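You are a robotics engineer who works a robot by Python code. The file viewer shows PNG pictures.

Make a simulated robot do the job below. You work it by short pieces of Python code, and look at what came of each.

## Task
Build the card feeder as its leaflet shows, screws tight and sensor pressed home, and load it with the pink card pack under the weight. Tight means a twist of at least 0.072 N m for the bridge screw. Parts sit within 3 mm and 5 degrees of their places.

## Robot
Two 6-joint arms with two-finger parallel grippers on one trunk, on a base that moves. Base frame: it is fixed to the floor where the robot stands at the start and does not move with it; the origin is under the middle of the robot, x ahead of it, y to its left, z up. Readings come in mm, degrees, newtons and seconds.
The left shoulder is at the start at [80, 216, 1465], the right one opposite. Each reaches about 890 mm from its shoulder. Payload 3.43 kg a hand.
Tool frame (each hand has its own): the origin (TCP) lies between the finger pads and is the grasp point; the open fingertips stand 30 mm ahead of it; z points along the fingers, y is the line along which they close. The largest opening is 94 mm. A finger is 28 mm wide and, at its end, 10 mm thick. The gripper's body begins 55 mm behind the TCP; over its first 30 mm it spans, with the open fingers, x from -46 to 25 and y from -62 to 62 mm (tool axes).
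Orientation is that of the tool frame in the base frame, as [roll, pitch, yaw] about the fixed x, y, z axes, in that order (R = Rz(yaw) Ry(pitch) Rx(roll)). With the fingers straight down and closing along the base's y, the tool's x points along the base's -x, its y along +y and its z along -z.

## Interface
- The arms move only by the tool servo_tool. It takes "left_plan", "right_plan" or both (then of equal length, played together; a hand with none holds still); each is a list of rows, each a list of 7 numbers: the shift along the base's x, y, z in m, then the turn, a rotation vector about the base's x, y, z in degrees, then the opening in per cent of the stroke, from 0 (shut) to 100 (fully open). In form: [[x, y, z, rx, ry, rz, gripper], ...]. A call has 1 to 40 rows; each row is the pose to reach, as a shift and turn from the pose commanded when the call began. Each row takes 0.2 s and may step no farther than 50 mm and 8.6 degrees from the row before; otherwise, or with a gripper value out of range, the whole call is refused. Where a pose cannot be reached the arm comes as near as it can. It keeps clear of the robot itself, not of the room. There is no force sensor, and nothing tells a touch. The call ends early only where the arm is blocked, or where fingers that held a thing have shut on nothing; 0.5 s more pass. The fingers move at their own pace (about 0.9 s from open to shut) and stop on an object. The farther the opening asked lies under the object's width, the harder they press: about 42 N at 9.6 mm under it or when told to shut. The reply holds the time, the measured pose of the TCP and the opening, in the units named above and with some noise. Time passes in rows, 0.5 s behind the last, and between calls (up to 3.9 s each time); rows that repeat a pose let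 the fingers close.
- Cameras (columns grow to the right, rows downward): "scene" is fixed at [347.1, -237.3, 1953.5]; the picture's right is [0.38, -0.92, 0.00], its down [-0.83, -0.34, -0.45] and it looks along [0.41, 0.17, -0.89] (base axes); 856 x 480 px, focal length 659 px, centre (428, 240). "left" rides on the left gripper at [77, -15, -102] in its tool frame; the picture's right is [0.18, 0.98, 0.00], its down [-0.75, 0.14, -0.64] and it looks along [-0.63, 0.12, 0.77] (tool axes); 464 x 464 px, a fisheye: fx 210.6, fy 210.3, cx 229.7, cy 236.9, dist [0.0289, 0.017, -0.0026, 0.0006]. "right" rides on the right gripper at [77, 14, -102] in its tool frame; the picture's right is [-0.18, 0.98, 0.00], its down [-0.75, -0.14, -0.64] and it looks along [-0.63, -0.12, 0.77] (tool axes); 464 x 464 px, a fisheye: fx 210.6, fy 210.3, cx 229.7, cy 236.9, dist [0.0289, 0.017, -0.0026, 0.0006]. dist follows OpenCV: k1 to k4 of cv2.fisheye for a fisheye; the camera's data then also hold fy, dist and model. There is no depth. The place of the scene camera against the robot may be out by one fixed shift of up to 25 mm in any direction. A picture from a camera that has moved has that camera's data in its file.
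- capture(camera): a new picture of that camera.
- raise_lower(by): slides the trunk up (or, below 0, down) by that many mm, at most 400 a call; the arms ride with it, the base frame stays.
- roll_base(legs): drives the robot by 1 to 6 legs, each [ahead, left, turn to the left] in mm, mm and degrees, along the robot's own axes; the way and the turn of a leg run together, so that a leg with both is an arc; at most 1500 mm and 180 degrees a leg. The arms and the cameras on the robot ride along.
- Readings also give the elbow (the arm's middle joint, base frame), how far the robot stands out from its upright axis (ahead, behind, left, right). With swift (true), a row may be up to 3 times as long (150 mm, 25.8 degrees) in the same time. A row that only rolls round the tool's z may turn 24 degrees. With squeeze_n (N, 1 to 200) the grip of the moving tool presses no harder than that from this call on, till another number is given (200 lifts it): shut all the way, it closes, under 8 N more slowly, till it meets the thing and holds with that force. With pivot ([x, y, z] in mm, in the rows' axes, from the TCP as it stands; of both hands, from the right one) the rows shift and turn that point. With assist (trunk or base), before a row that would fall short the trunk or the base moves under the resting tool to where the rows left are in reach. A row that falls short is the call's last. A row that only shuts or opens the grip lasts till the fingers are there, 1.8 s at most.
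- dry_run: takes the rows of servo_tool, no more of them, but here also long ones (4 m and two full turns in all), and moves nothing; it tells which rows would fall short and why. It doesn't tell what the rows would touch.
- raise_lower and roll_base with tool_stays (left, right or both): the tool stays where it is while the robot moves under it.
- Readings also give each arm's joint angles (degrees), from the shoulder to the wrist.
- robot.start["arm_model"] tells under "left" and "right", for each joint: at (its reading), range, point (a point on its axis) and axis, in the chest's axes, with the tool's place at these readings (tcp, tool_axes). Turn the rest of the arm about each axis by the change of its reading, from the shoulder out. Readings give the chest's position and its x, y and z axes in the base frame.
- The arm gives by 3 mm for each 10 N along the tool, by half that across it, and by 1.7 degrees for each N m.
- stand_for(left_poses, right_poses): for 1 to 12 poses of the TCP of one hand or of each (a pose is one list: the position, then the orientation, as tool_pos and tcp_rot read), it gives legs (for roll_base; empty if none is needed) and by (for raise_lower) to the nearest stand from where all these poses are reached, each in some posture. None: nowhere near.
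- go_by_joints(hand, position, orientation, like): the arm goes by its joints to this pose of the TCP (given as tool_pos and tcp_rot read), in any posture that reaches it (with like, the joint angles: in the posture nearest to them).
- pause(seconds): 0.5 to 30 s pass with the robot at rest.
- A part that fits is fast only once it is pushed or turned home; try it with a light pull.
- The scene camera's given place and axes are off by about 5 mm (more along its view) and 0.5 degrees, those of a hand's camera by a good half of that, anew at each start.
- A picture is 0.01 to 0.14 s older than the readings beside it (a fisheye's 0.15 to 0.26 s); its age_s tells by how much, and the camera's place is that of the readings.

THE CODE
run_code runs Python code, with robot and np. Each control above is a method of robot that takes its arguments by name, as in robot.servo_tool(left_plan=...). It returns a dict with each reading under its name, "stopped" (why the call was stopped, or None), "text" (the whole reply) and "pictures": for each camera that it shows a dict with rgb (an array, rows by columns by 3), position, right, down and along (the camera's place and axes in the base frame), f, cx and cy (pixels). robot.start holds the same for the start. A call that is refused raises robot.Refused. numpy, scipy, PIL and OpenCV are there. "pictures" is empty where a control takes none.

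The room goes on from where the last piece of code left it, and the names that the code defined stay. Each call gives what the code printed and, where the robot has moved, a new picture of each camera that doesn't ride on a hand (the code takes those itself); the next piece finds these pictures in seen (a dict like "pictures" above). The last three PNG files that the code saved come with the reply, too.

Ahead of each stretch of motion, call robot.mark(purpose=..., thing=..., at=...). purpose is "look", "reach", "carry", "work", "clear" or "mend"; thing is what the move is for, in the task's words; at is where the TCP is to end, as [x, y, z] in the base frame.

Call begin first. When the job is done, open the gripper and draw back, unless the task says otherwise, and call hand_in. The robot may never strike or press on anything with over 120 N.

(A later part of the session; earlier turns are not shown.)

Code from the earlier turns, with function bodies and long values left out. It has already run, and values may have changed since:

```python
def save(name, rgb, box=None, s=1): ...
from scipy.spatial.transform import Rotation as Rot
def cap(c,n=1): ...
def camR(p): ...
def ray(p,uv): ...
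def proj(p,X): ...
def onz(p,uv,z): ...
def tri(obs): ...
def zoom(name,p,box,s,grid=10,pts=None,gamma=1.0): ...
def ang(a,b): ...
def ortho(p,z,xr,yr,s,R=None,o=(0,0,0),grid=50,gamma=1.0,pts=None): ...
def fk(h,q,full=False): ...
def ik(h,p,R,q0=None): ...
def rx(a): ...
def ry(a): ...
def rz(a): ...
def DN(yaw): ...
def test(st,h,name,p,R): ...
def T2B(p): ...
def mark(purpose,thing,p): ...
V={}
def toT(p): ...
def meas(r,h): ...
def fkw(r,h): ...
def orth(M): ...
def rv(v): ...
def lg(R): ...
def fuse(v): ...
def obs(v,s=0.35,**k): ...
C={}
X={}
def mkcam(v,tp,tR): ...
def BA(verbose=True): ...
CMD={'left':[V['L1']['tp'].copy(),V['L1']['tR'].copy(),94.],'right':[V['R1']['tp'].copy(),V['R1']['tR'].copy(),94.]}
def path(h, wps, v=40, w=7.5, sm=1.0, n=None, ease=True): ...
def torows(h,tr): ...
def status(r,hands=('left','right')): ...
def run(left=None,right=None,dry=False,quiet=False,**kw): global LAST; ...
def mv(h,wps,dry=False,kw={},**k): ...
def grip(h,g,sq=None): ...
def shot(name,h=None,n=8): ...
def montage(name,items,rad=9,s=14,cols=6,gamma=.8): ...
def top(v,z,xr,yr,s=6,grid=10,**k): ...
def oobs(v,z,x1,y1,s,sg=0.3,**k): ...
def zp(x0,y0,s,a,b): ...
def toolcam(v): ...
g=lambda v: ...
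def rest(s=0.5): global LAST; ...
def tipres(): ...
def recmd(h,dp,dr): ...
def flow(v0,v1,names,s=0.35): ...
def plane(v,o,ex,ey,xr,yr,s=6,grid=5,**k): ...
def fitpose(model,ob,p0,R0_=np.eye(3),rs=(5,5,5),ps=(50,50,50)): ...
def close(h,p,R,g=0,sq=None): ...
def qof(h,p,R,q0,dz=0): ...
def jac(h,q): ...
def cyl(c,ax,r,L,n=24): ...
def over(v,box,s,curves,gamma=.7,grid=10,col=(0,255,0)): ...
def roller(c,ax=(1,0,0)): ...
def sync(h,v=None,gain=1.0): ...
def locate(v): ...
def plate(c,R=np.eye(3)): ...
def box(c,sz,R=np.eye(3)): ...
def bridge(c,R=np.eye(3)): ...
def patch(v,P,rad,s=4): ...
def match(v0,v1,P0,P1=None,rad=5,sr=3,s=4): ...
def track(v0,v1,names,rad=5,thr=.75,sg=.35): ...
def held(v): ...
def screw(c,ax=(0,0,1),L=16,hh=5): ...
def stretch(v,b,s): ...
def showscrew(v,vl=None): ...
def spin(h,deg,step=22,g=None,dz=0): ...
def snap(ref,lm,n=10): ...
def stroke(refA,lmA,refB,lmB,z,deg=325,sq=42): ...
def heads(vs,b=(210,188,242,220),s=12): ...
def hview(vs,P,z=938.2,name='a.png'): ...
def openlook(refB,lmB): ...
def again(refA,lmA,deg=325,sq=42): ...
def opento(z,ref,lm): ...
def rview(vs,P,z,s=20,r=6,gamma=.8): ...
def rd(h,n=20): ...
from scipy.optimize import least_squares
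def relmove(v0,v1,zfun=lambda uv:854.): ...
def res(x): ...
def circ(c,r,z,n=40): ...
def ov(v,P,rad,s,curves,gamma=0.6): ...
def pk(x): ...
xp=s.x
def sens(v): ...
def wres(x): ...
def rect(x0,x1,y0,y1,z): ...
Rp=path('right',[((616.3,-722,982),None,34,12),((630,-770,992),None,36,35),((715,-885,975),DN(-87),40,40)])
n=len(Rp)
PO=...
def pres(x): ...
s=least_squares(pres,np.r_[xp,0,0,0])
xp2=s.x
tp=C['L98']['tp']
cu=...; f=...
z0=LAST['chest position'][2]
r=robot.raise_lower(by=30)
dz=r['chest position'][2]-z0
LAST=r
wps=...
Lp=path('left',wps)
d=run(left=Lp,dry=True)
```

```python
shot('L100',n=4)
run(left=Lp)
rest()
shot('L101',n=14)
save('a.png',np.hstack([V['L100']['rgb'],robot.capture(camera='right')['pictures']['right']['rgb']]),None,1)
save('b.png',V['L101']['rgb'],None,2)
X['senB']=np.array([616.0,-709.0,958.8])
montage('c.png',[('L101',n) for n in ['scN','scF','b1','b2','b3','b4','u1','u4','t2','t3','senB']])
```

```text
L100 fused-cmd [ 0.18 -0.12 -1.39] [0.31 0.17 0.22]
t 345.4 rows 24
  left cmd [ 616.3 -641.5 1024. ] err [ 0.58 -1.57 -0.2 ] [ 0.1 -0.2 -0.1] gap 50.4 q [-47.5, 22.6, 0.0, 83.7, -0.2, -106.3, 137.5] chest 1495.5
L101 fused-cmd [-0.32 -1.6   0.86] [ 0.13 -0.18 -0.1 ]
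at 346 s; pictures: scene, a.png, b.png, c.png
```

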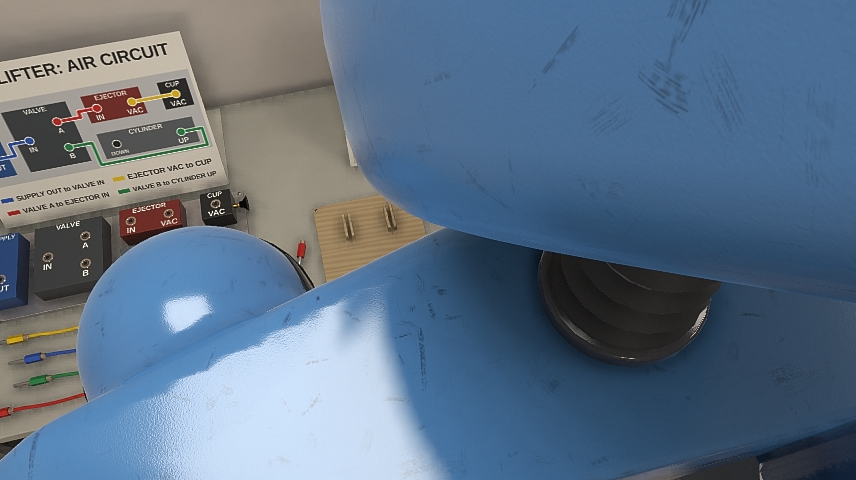

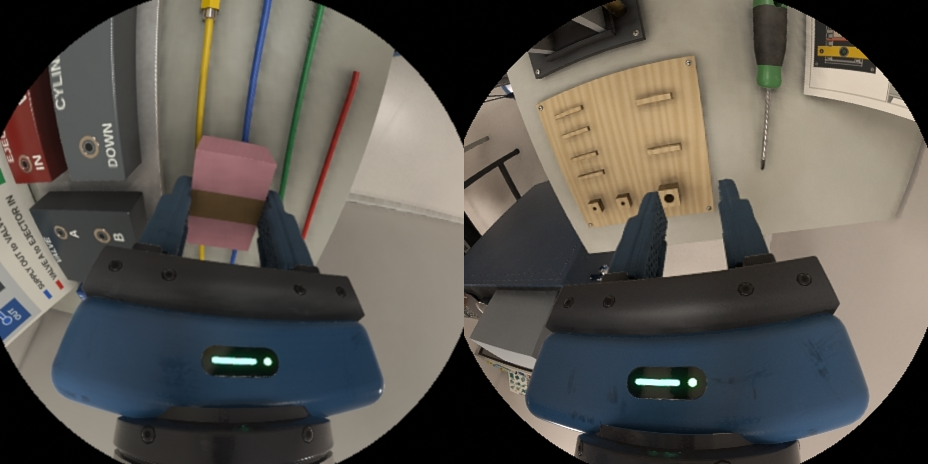

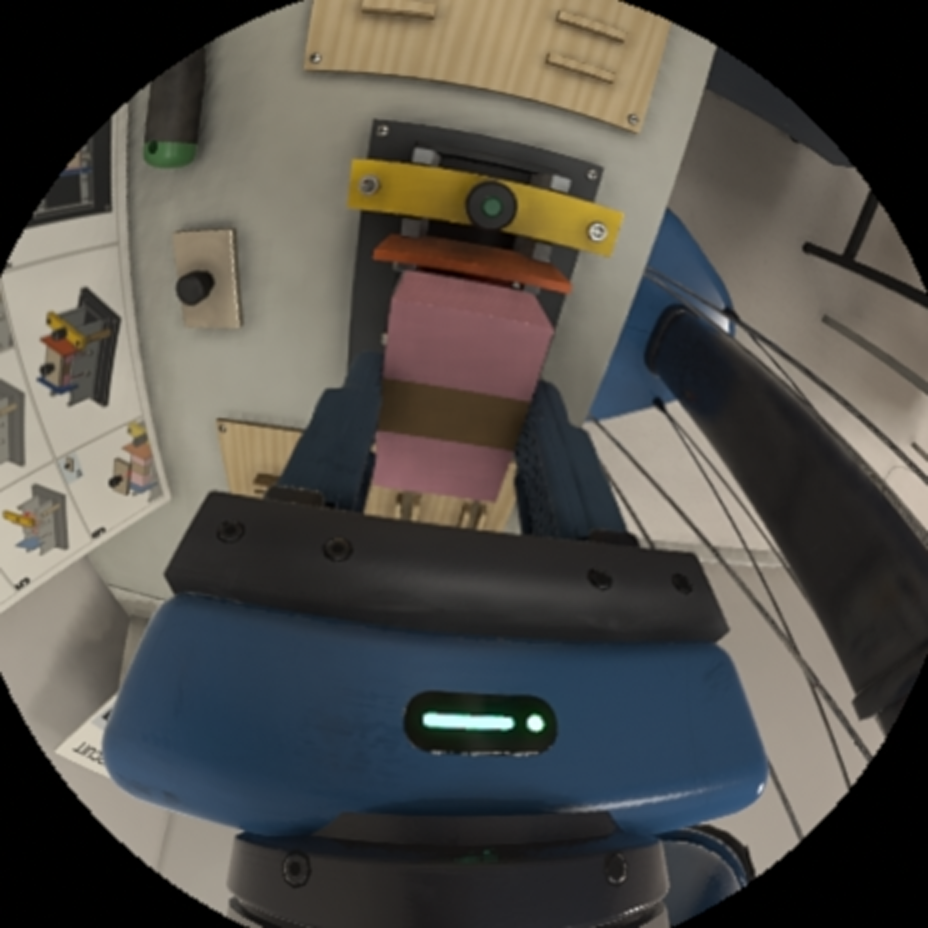

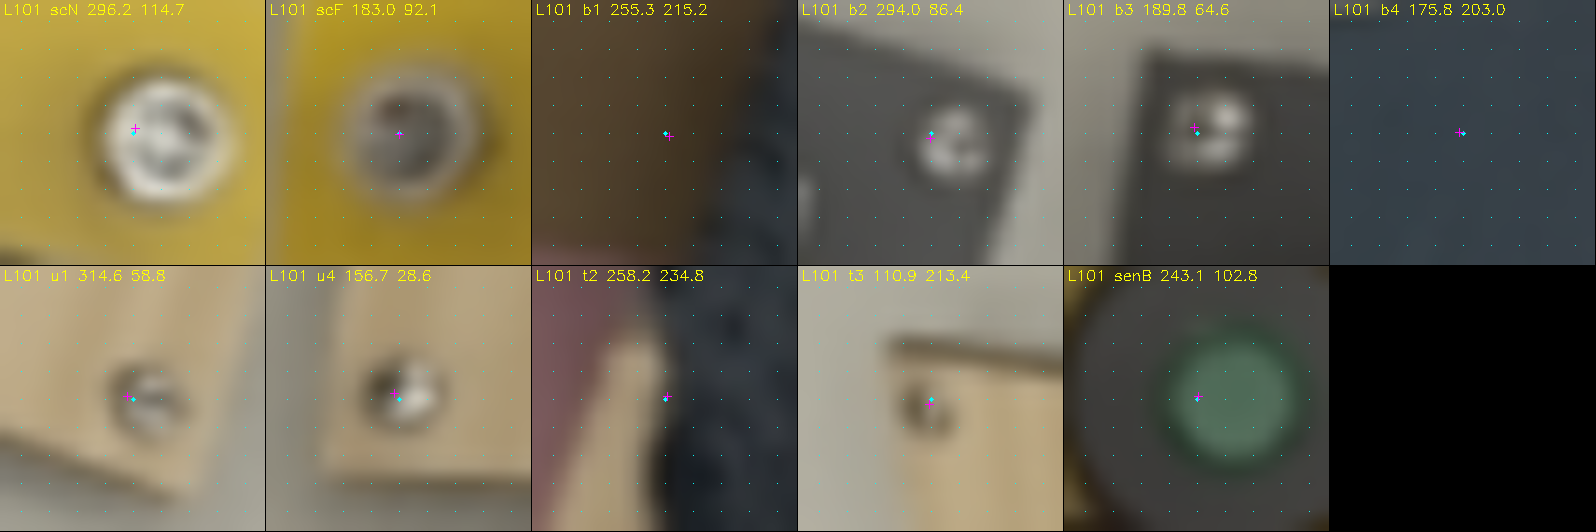

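```python
def mo(v,name,px,py,col,row):
    uv=np.round(np.array(proj(C[v],X[name])).ravel())
    return tuple(uv+(np.array([px-266*col,py-266*row])-133)/14)
o=dict(scN=mo('L101','scN',164,140,0,0),scF=mo('L101','scF',410,136,1,0),b2=mo('L101','b2',955,145,3,0),b3=mo('L101','b3',1207,131,4,0),u1=mo('L101','u1',148,403,0,1),u4=mo('L101','u4',405,394,1,1),t3=mo('L101','t3',930,410,3,1))
obs('L101',**o);locate('L101')
print(onz(C['L101'],(243+(1233-1197)/14,103+1/14),958.8))
zoom('c.png',V['L101'],(175,110,295,255),7,grid=10,gamma=0.8)
zoom('b.png',V['L101'],(180,110,295,175),13,grid=10,gamma=0.8)
```

```text
L101 corr [ 1.1  -0.09 -1.45 -0.01 -0.05  0.05] tp [ 617.07 -643.2  1023.41] -cmd [ 0.77 -1.7  -0.59] [ 0.12 -0.23 -0.06] rms 0.2 []
[ 615.46 -709.4   958.8 ]
at 346 s; pictures: c.png, b.png
```

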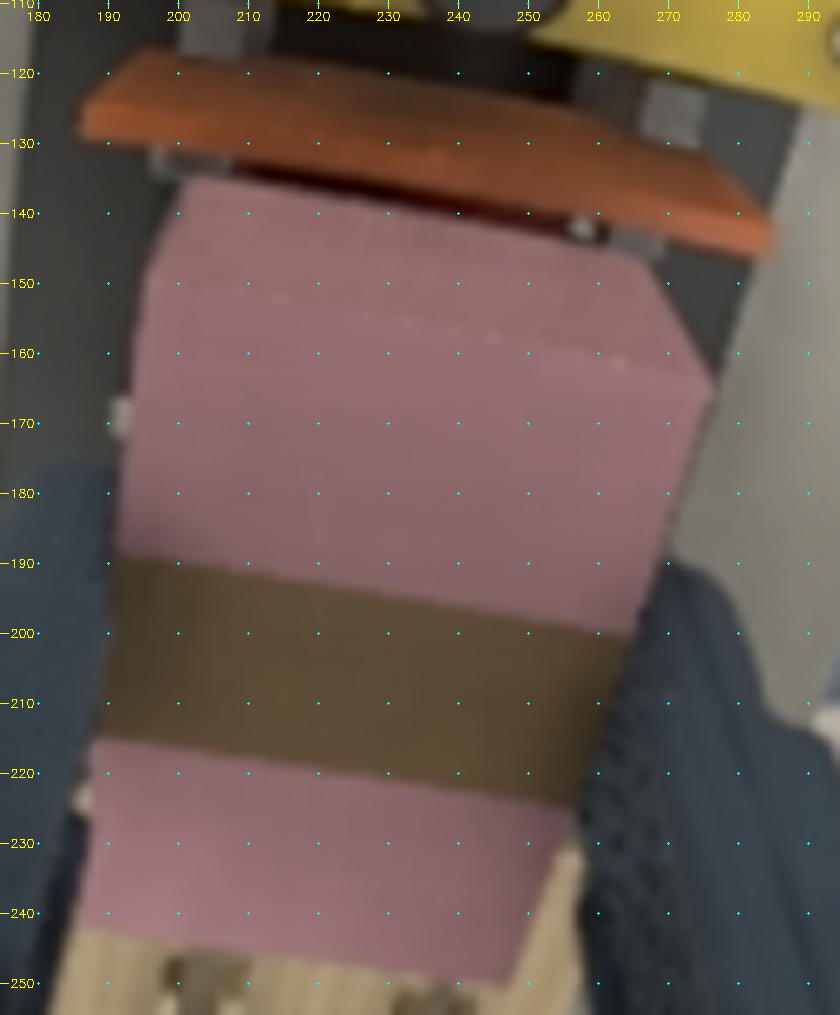

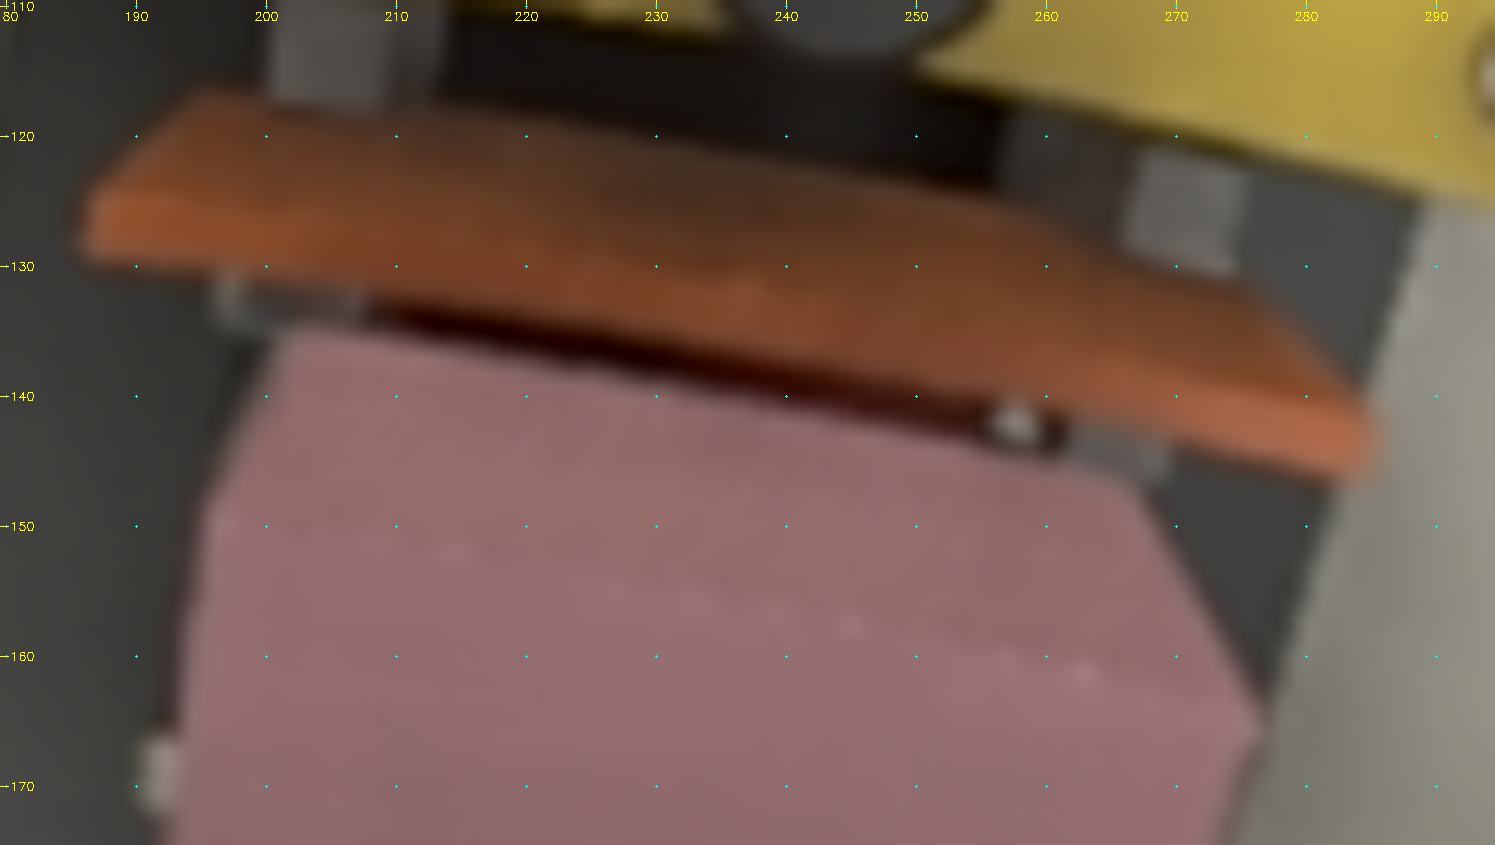

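```python
PH=[((1,-1,0),(195.3,149.3)),((-1,-1,0),(276.7,165.3)),((1,1,0),(185.4,242.2)),((-1,1,0),(247.4,250.8)),((1,-1,1),(201.3,134.6)),((-1,-1,1),(266.7,146.6))]
c=C['L101']
def hres(x):
    f=pk(x);r=[]
    for k,uv in PH: r+=list((np.array(proj(c,f(*k))).ravel()-uv)/0.3)
    return np.r_[r,(x[3:5]-[-0.1,-0.3])/0.4,(x[6]-50.3)/0.2,(x[7]-75.2)/1,(x[8]-40)/1]
s=least_squares(hres,[617,-643,1003.5,0,0,0.3,50.3,75.2,40]);print(s.x.round(2),s.fun.round(1));xh=s.x
f=pk(xh)
for a in (1,-1):
    for b in (1,-1): print(a,b,f(a,b,1).round(2))
print('orange inner',onz(c,(185.5,129.3),956.6),onz(c,(284.5,146.7),956.6))
PKT={(a,b,cc):c['tR'].T@(f(a,b,cc)-c['tp']) for a in (-1,0,1) for b in (-1,0,1) for cc in (0,1)}
def pkv(v): return lambda a,b,cc: C[v]['tp']+C[v]['tR']@PKT[(a,b,cc)]
print(pkv('L101')(0,0,1),c['tp'],CMD['left'][0])
```

```text
[ 617.33 -642.79 1004.47   -0.45   -0.86   -0.15   50.36   74.64   39.29] [-1.2  0.5  0.4 -1.1 -0.3  0.2  0.1  0.   2.1 -0.4 -0.8  1.  -0.9 -1.4  0.3 -0.6 -0.7]
1 1 [ 643.2  -605.85  965.27]
1 -1 [ 643.   -680.48  965.85]
-1 1 [ 592.85 -605.72  964.52]
-1 -1 [ 592.65 -680.35  965.1 ]
orange inner [ 657.41 -680.65  956.6 ] [ 576.13 -682.23  956.6 ]
[ 617.92 -643.1   965.19] [ 617.07 -643.2  1023.41] [ 616.3 -641.5 1024. ]
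at 346 s; pictures: none, as the robot has not moved
```

```python
p0=CMD['left'][0].copy()
mv('left',[(p0+[-1.1,0.3,-6],DN(90.8),0,3.5)])
rest()
LM=['scN','scF','b2','b3','u1','u4','t3']
def pkchk(v,ref):
    shot(v,n=10);track(ref,v,LM)
    f=pkv(v);print('bottom centre',f(0,0,1).round(2),'top',f(0,0,0).round(2));print([f(a,b,1).round(1).tolist() for a in (1,-1) for b in (1,-1)])
    cu=[[f(1,1,c),f(1,0,c),f(1,-1,c),f(0,-1,c),f(-1,-1,c),f(-1,0,c),f(-1,1,c),f(0,1,c),f(1,1,c)] for c in (0,)]
    save('a.png',ov(v,f(0,-1,0)*0.6+f(0,0,0)*0.4,80,6,cu,0.7),None,1)
pkchk('L102','L101')
```

```text
t 346.8 rows 4
  left cmd [ 615.2 -641.2 1018. ] err [ 1.07 -0.68  1.1 ] [ 0.4  0.  -0.2] gap 50.4 q [-47.4, 22.4, 0.0, 83.3, -0.2, -106.0, 137.9] chest 1495.6
L102 fused-cmd [ 0.93 -0.25  0.88] [ 0.42 -0.01 -0.11]
lost scF 0.49
L102 corr [ 0.4   0.06  0.33 -0.   -0.03  0.01] tp [ 616.54 -641.39 1019.21] -cmd [ 1.34 -0.19  1.21] [ 0.42 -0.04 -0.1 ] rms 0.08 []
bottom centre [ 617.19 -640.98  960.99] top [ 616.73 -640.88 1000.28]
[[642.2, -603.5, 961.2], [642.6, -678.2, 961.4], [591.8, -603.8, 960.6], [592.2, -678.4, 960.8]]
at 347 s; pictures: scene, a.png
```

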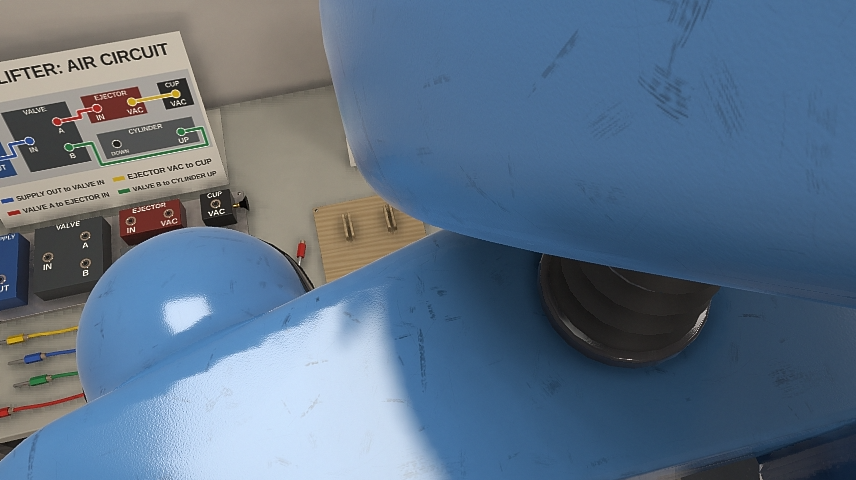

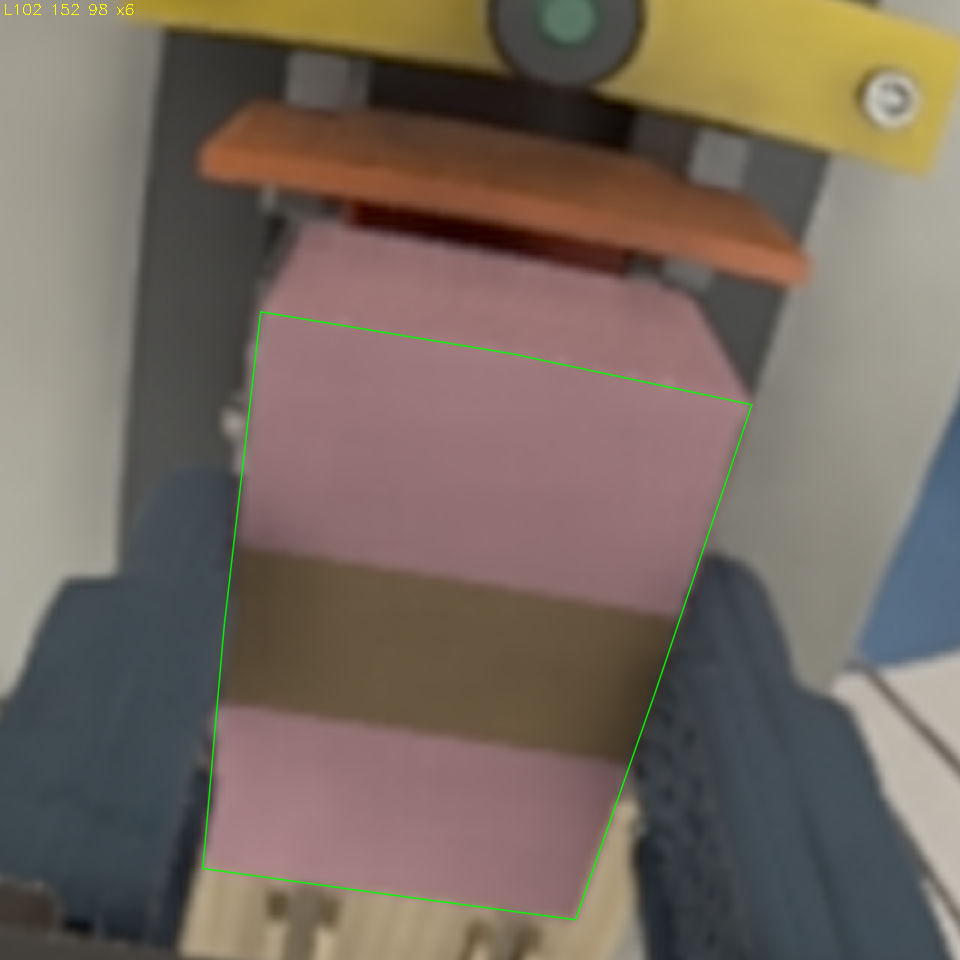

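```python
p0=CMD['left'][0].copy()
mv('left',[(p0+[-0.7,-1.25,-2.0],None,0,1.3),(p0+[-0.7,-1.25,-9],None,0,3.5)],sm=0)
rest()
pkchk('L103','L102')
```

```text
t 348.6 rows 4
  left cmd [ 614.5  -642.45 1009.  ] err [ 1.19 -1.24  2.7 ] [ 0.4 -0.4 -0.2] gap 50.6 q [-47.8, 22.3, 0.0, 82.3, -0.6, -104.6, 138.2] chest 1495.5
L103 fused-cmd [ 0.4  -1.34  2.61] [ 0.4  -0.42 -0.17]
L103 corr [ 0.38  0.23 -0.06 -0.    0.01 -0.03] tp [ 615.28 -643.55 1011.56] -cmd [ 0.78 -1.1   2.56] [ 0.4  -0.41 -0.2 ] rms 0.07 []
bottom centre [ 616.32 -643.16  953.34] top [ 615.6  -643.05  992.62]
[[641.4, -605.8, 953.7], [641.6, -680.4, 953.9], [591.0, -605.9, 952.8], [591.3, -680.6, 953.0]]
at 349 s; pictures: scene, a.png
```

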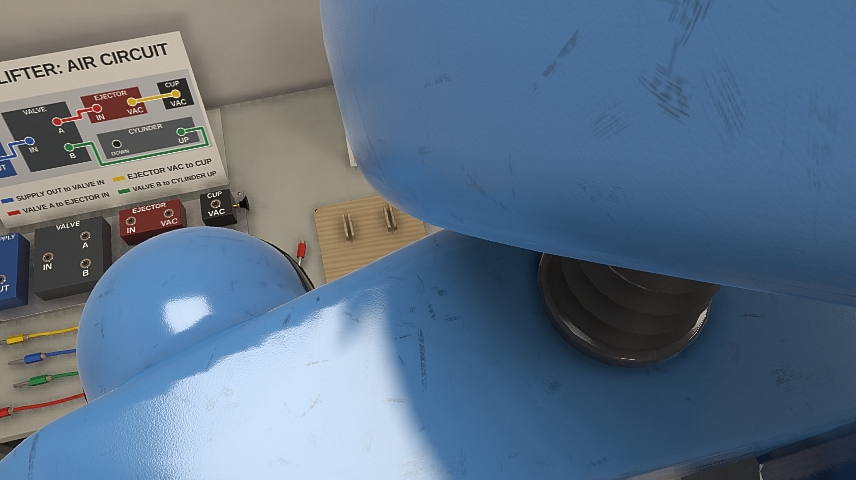

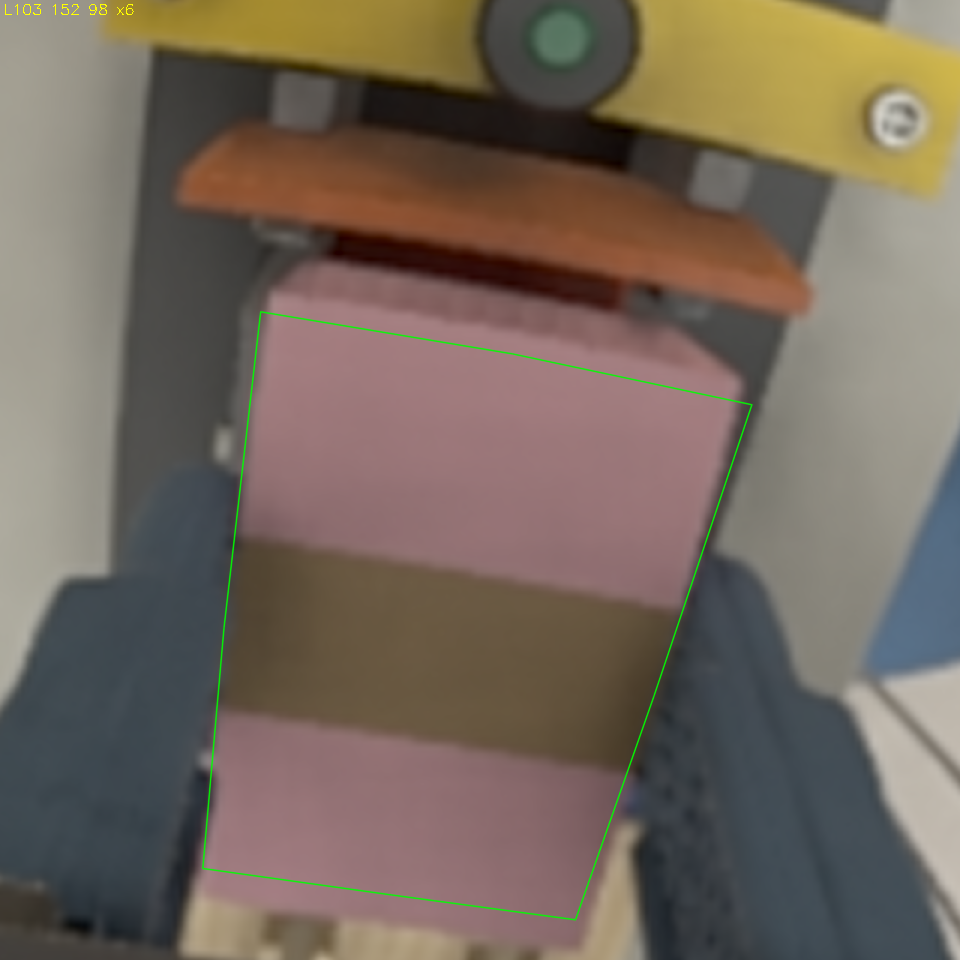

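```python
zoom('c.png',V['L103'],(175,125,295,265),8,grid=10,gamma=0.7)
def ov2uv(px,py,x0=152,y0=98,s=6): return (x0+(px+0.5)/s-0.5,y0+(py+0.5)/s-0.5)
PH3=[((1,-1,0),ov2uv(269,290)),((-1,-1,0),ov2uv(744,380)),((1,1,0),ov2uv(193,897)),((-1,1,0),ov2uv(580,949)),((1,-1,1),ov2uv(313,257)),((-1,-1,1),ov2uv(684,331))]
c=C['L103']
def hres3(x):
    f=pk(x);r=[]
    for k,uv in PH3: r+=list((np.array(proj(c,f(*k))).ravel()-uv)/(0.3 if k[2]==0 else 0.6))
    return np.r_[r,(x[4]+0.4)/0.4,(x[6]-50.3)/0.2,(x[7]-75.2)/1,(x[8]-40)/1]
s=least_squares(hres3,[616,-643,992.5,6,0,0.3,50.3,75.2,40]);print(s.x.round(2),s.fun.round(1));xh3=s.x
f=pk(xh3)
for a in (1,-1):
    for b in (1,-1): print(a,b,f(a,b,1).round(2),f(a,b,0).round(2))
print(C['L103']['tp'],CMD['left'][0])
```

```text
[ 615.6  -644.01  993.32    9.43   -0.03    0.22   50.33   75.02   39.38] [ 0.4 -0.7 -0.   0.9  1.  -1.2  0.4  1.5 -2.  -0.3 -1.9 -0.9  0.9  0.2 -0.2 -0.6]
1 1 [ 640.63 -600.46  960.65] [ 640.62 -606.92  999.49]
1 -1 [ 640.92 -674.46  948.35] [ 640.91 -680.92  987.2 ]
-1 1 [ 590.3  -600.65  960.61] [ 590.29 -607.11  999.45]
-1 -1 [ 590.59 -674.66  948.31] [ 590.58 -681.11  987.15]
[ 615.28 -643.55 1011.56] [ 614.5  -642.45 1009.  ]
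at 349 s; pictures: c.png
```

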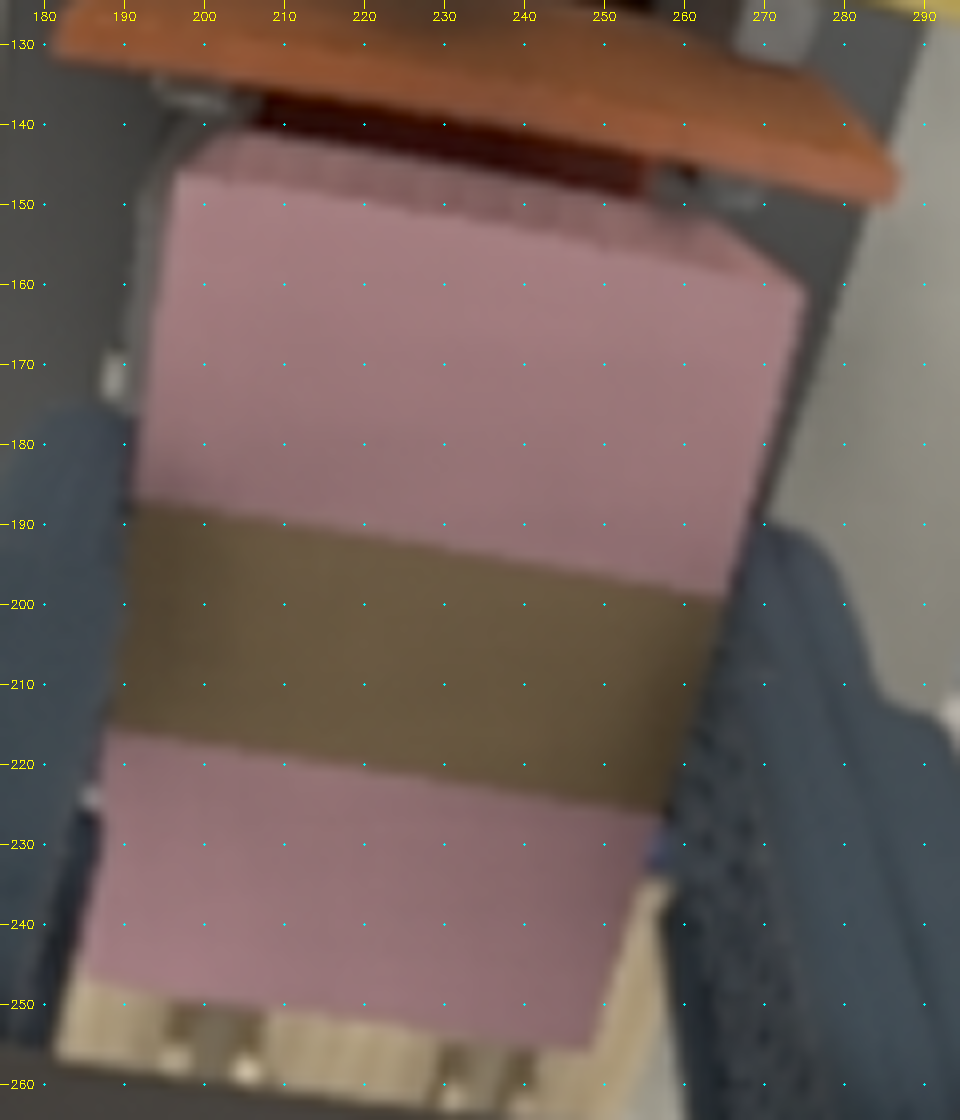

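```python
PH3=[((1,-1,0),(196.4,145.8)),((-1,-1,0),(275.3,161.1)),((1,1,0),(183.9,247.1)),((-1,1,0),(248.6,255.9)),((1,-1,1),(203.1,140.4)),((-1,-1,1),(264.1,152.3))]
def jres(x):
    r=[]
    for v,ph,xx in (('L101',PH,np.r_[x[0:6],x[12:15]]),('L103',PH3,np.r_[x[6:12],x[12:15]])):
        f=pk(xx)
        for k,uv in ph: r+=list((np.array(proj(C[v],f(*k))).ravel()-uv)/[0.3 if k[2]==0 else 0.8,0.3])
    return np.r_[r,(x[3]+0.11)/0.2,(x[4]+0.25)/0.3,(x[10]+0.4)/0.3,(x[12]-50.3)/0.2,(x[13]-75.2)/1,(x[14]-40)/3]
s=least_squares(jres,np.r_[xh[:6],xh3[:6],50.3,75,40]);print(s.x.round(2),s.fun.round(1));print(np.sqrt(np.diag(np.linalg.inv(s.jac.T@s.jac))).round(2))
xh3=np.r_[s.x[6:12],s.x[12:15]];f=pk(xh3);c=C['L103']
for b in (1,-1): print(b,f(0,b,1).round(2),f(0,b,0).round(2))
PKT={(a,b,cc):c['tR'].T@(f(a,b,cc)-c['tp']) for a in (-1,0,1) for b in (-1,0,1) for cc in (0,1)}
# plate tops by triangulation
def pl(y,z,x0=576.5,x1=656.5): return rect(x0,x1,y-2,y+2,z)
save('a.png',np.vstack([np.hstack([ov(v,P,14,14,[pl(-601.5,956.6),pl(-684,956.6)],0.7) for v in ('R81','R84','R88','R97')]) for P in ((656.5,-601.5,956.6),(576.5,-601.5,956.6))]),None,1)
```

```text
[ 617.28 -642.58 1004.07   -0.18   -0.46   -0.16  615.61 -644.19  993.5     9.86   -0.38    0.27   50.33   74.67   40.57] [-0.3  0.4 -0.1 -0.9  0.2 -0.2 -0.   0.6  1.6 -0.5 -0.4  0.8 -0.   0.   0.3 -0.   0.3 -0.7 -0.1  0.7 -1.1  0.3 -0.5 -0.2 -0.3 -0.7  0.1  0.1 -0.5  0.2]
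[0.12 0.37 0.61 0.18 0.25 0.14 0.12 0.39 0.61 0.31 0.26 0.14 0.19 0.39 0.86]
1 [ 615.67 -600.46  959.92] [ 615.42 -607.41  999.89]
-1 [ 616.06 -674.03  947.14] [ 615.81 -680.97  987.11]
at 349 s; pictures: a.png
```

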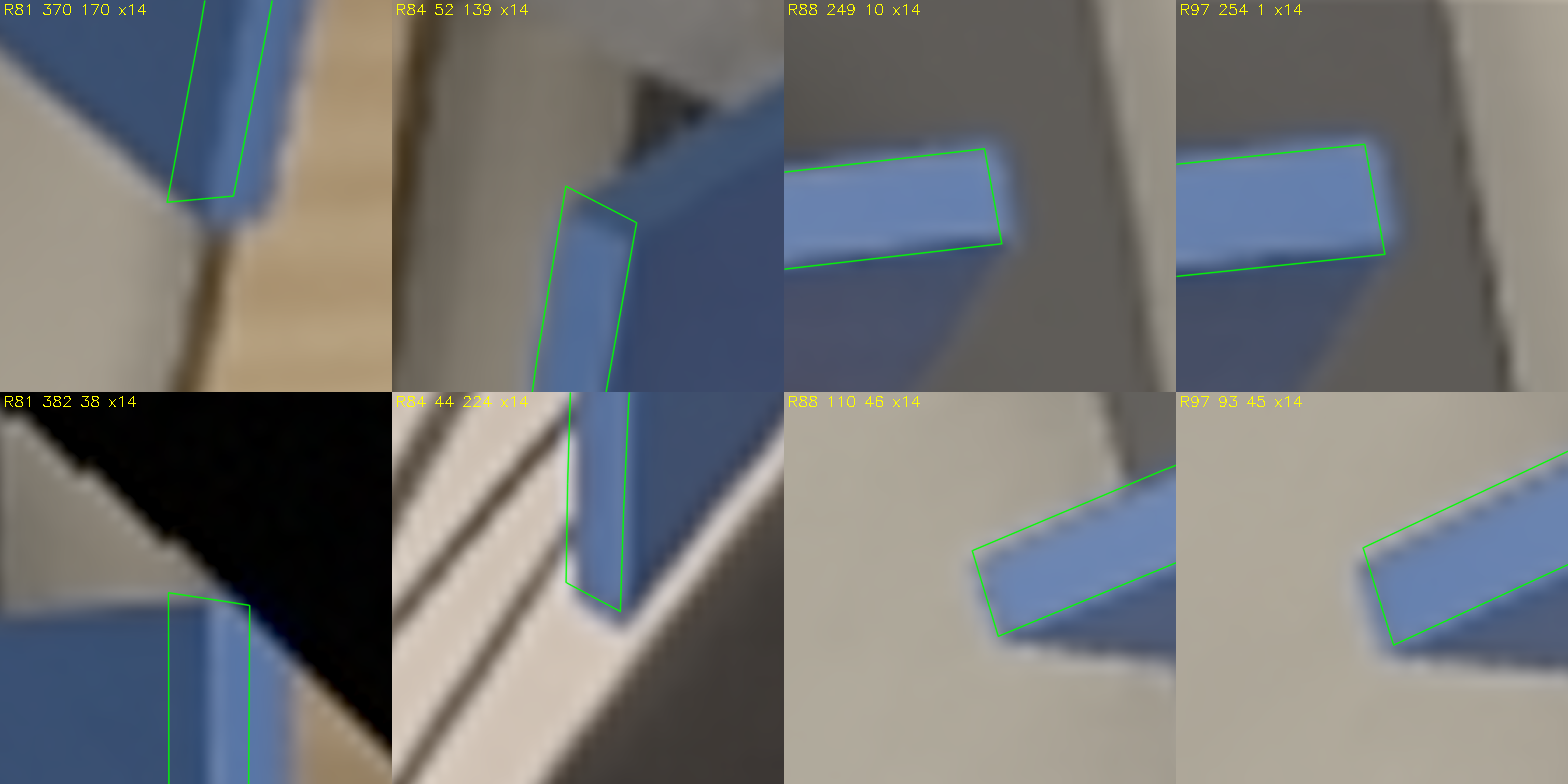

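```python
Rp_now=Rot.from_rotvec(np.radians(xh3[3:6])).as_matrix()
Rp_t=Rot.from_rotvec(np.radians([0,0,0.55])).as_matrix()
Rn=Rp_t@Rp_now.T@c['tR']
tgt=np.array([616.2,-643.1,963.0])
tn=tgt-Rn@PKT[(0,0,1)];print(tn,lg(Rn@DN(90).T))
Rc=Rot.from_rotvec(np.radians([-0.15,0.25,0.15])).as_matrix()@Rn
pc=tn-[0.9,-0.3,0.4]
p0=CMD['left'][0].copy()
mark('mend','pink card pack',tn)
Lp=path('left',[(p0+[0,0,5],None,0,3),(pc,Rc,0,4,2.5)])
run(left=Lp,dry=True)
run(left=Lp)
rest()
pkchk('L104','L103')
save('b.png',V['L104']['rgb'],None,2)
```

```text
[ 615.96 -639.38 1021.25] [-9.46 -0.03  0.91]
8 rows: every row is in reach
t 350.9 rows 8
  left cmd [ 615.06 -639.08 1020.85] err [ 0.44 -0.63  0.05] [0.3  0.2  0.16] gap 50.6 q [-44.3, 18.1, 0.0, 89.5, 7.0, -101.2, 137.2] chest 1495.5
L104 fused-cmd [ 0.5  -0.71 -0.93] [0.35 0.21 0.13]
L104 corr [ 0.31  0.24 -0.01 -0.03 -0.01 -0.02] tp [ 615.87 -639.54 1019.91] -cmd [ 0.81 -0.47 -0.94] [0.31 0.2  0.11] rms 0.23 []
bottom centre [ 615.67 -643.1   961.65] top [ 615.99 -643.21 1002.21]
[[640.3, -605.4, 961.6], [641.4, -680.1, 961.3], [590.0, -606.1, 962.0], [591.0, -680.8, 961.7]]
at 351 s; pictures: scene, a.png, b.png
```

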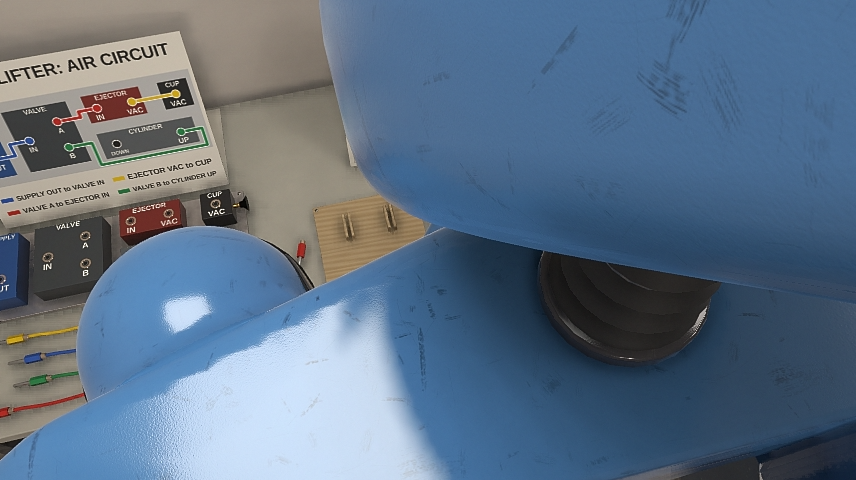

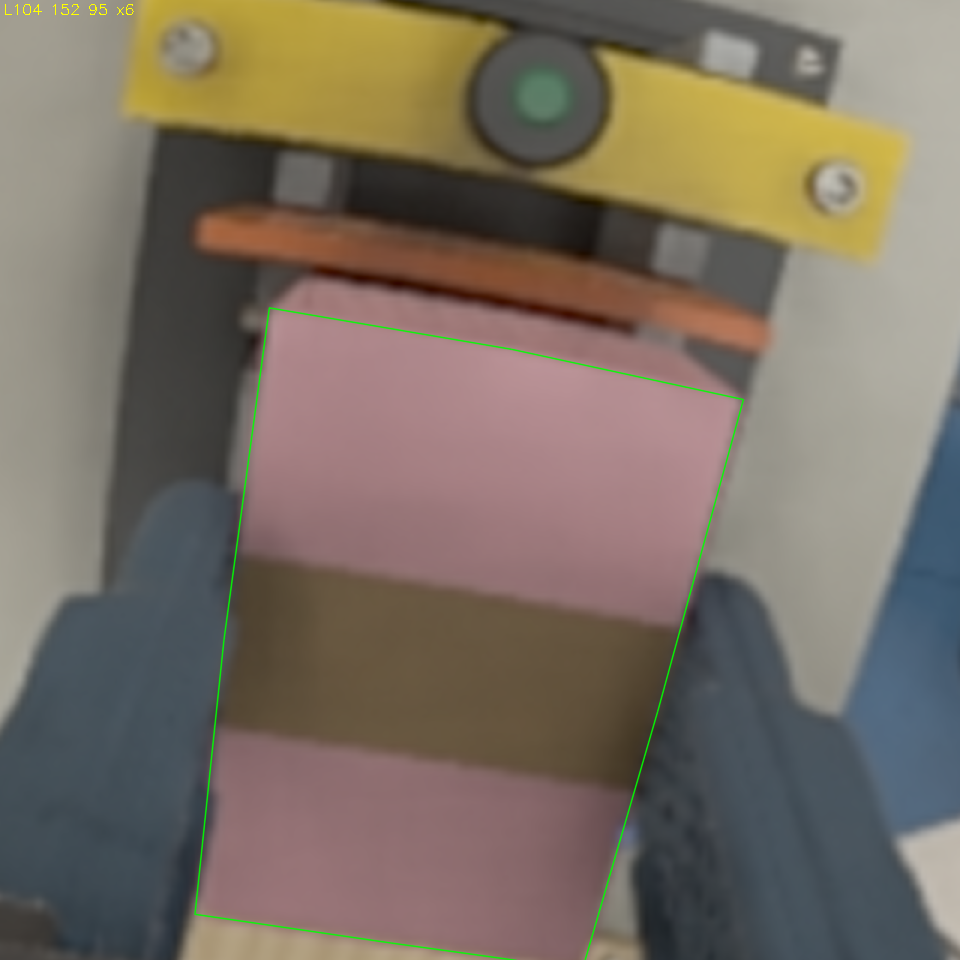

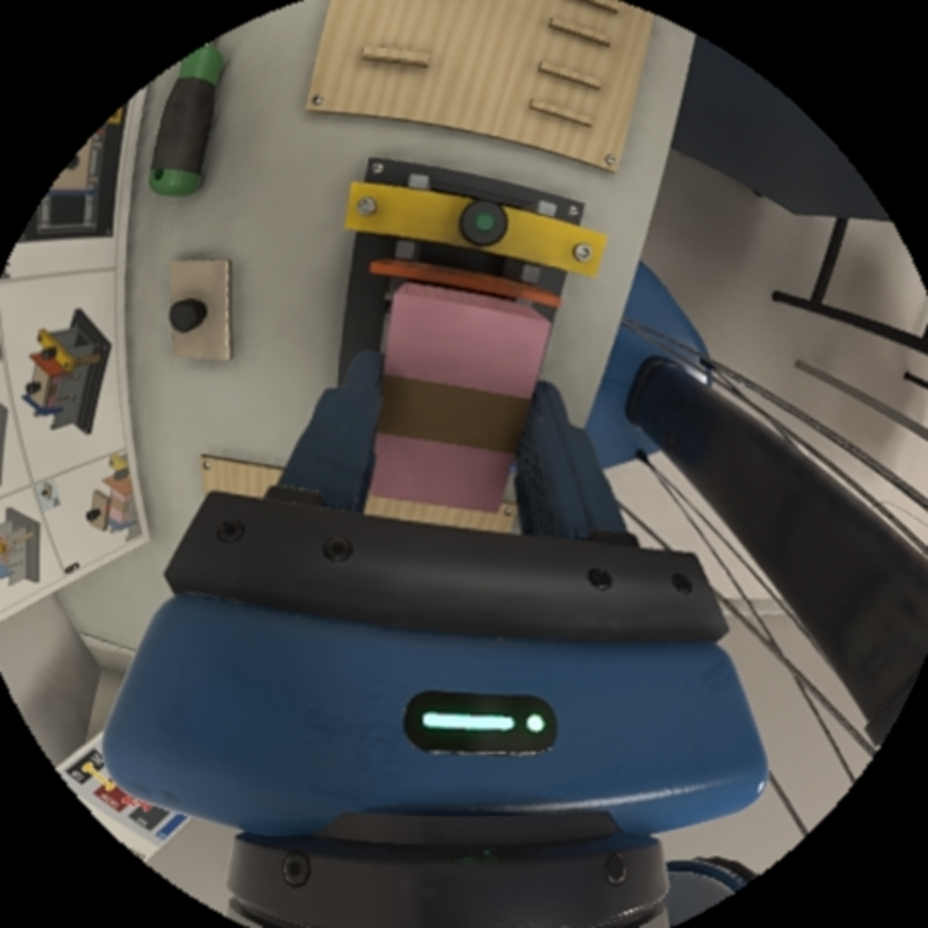

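```python
p0=CMD['left'][0].copy()
mark('carry','pink card pack',(616.2,-639.5,962))
Rc=Rot.from_rotvec(np.radians([0,0,-0.2])).as_matrix()@CMD['left'][1]
mv('left',[(p0+[0.2,-0.2,-10],Rc,0,3)])
rest()
pkchk('L105','L104')
```

```text
t 352.8 rows 6
  left cmd [ 615.26 -639.28 1010.85] err [ 0.57 -2.53  4.35] [ 0.51 -0.29  0.34] gap 50.5 q [-44.6, 18.0, 0.0, 88.5, 6.5, -99.9, 137.1] chest 1495.4
L105 fused-cmd [-0.1  -2.    3.36] [ 0.47 -0.32  0.32]
L105 corr [ 0.18  0.7  -0.48  0.04  0.02 -0.05] tp [ 615.34 -640.58 1013.73] -cmd [ 0.08 -1.3   2.88] [ 0.51 -0.3   0.27] rms 0.12 []
bottom centre [ 615.65 -643.94  955.46] top [ 615.61 -644.19  996.02]
[[640.3, -606.3, 955.7], [641.3, -680.9, 955.2], [590.0, -606.9, 955.7], [591.0, -681.6, 955.2]]
at 353 s; pictures: scene, a.png
```

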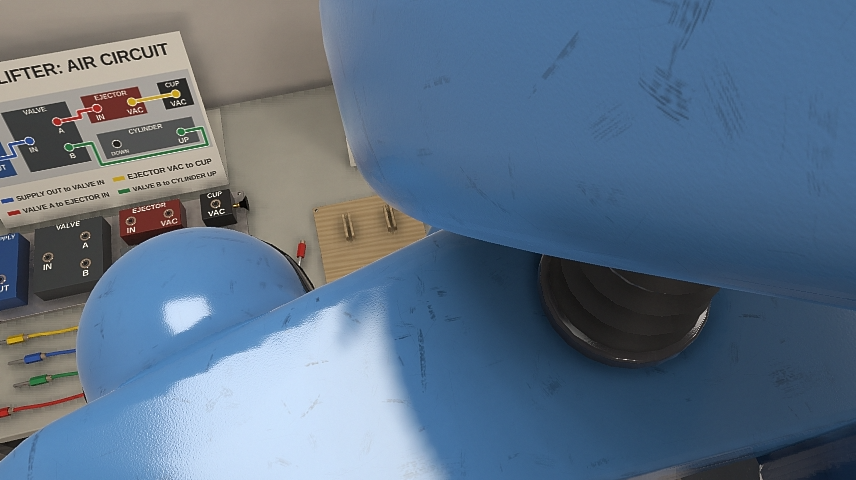

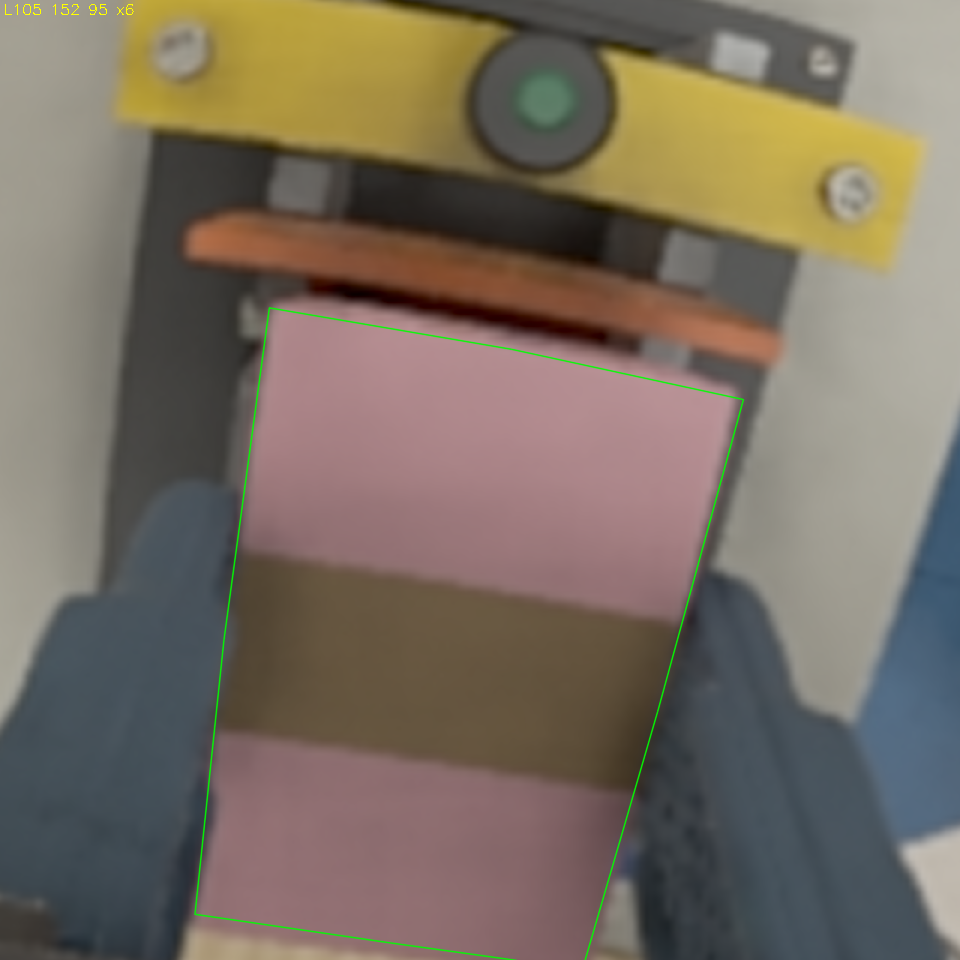

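```python
def ln(y,z,x0=576.5,x1=656.5): return [(x,y,z) for x in np.linspace(x0,x1,30)]
ims=[ov(v,(585,-601,958),14,11,[ln(-599.7,958),ln(-603.7,958)],0.55) for v in ('L101','L102','L103','L104','L105')]
ims2=[ov(v,(652,-601,958),14,11,[ln(-599.7,958),ln(-603.7,958)],0.55) for v in ('L101','L102','L103','L104','L105')]
save('a.png',np.vstack([np.hstack(ims),np.hstack(ims2)]),None,1)
zoom('c.png',V['L105'],(175,125,295,265),8,grid=10,gamma=0.7)
```

```text
at 353 s; pictures: a.png, c.png
```

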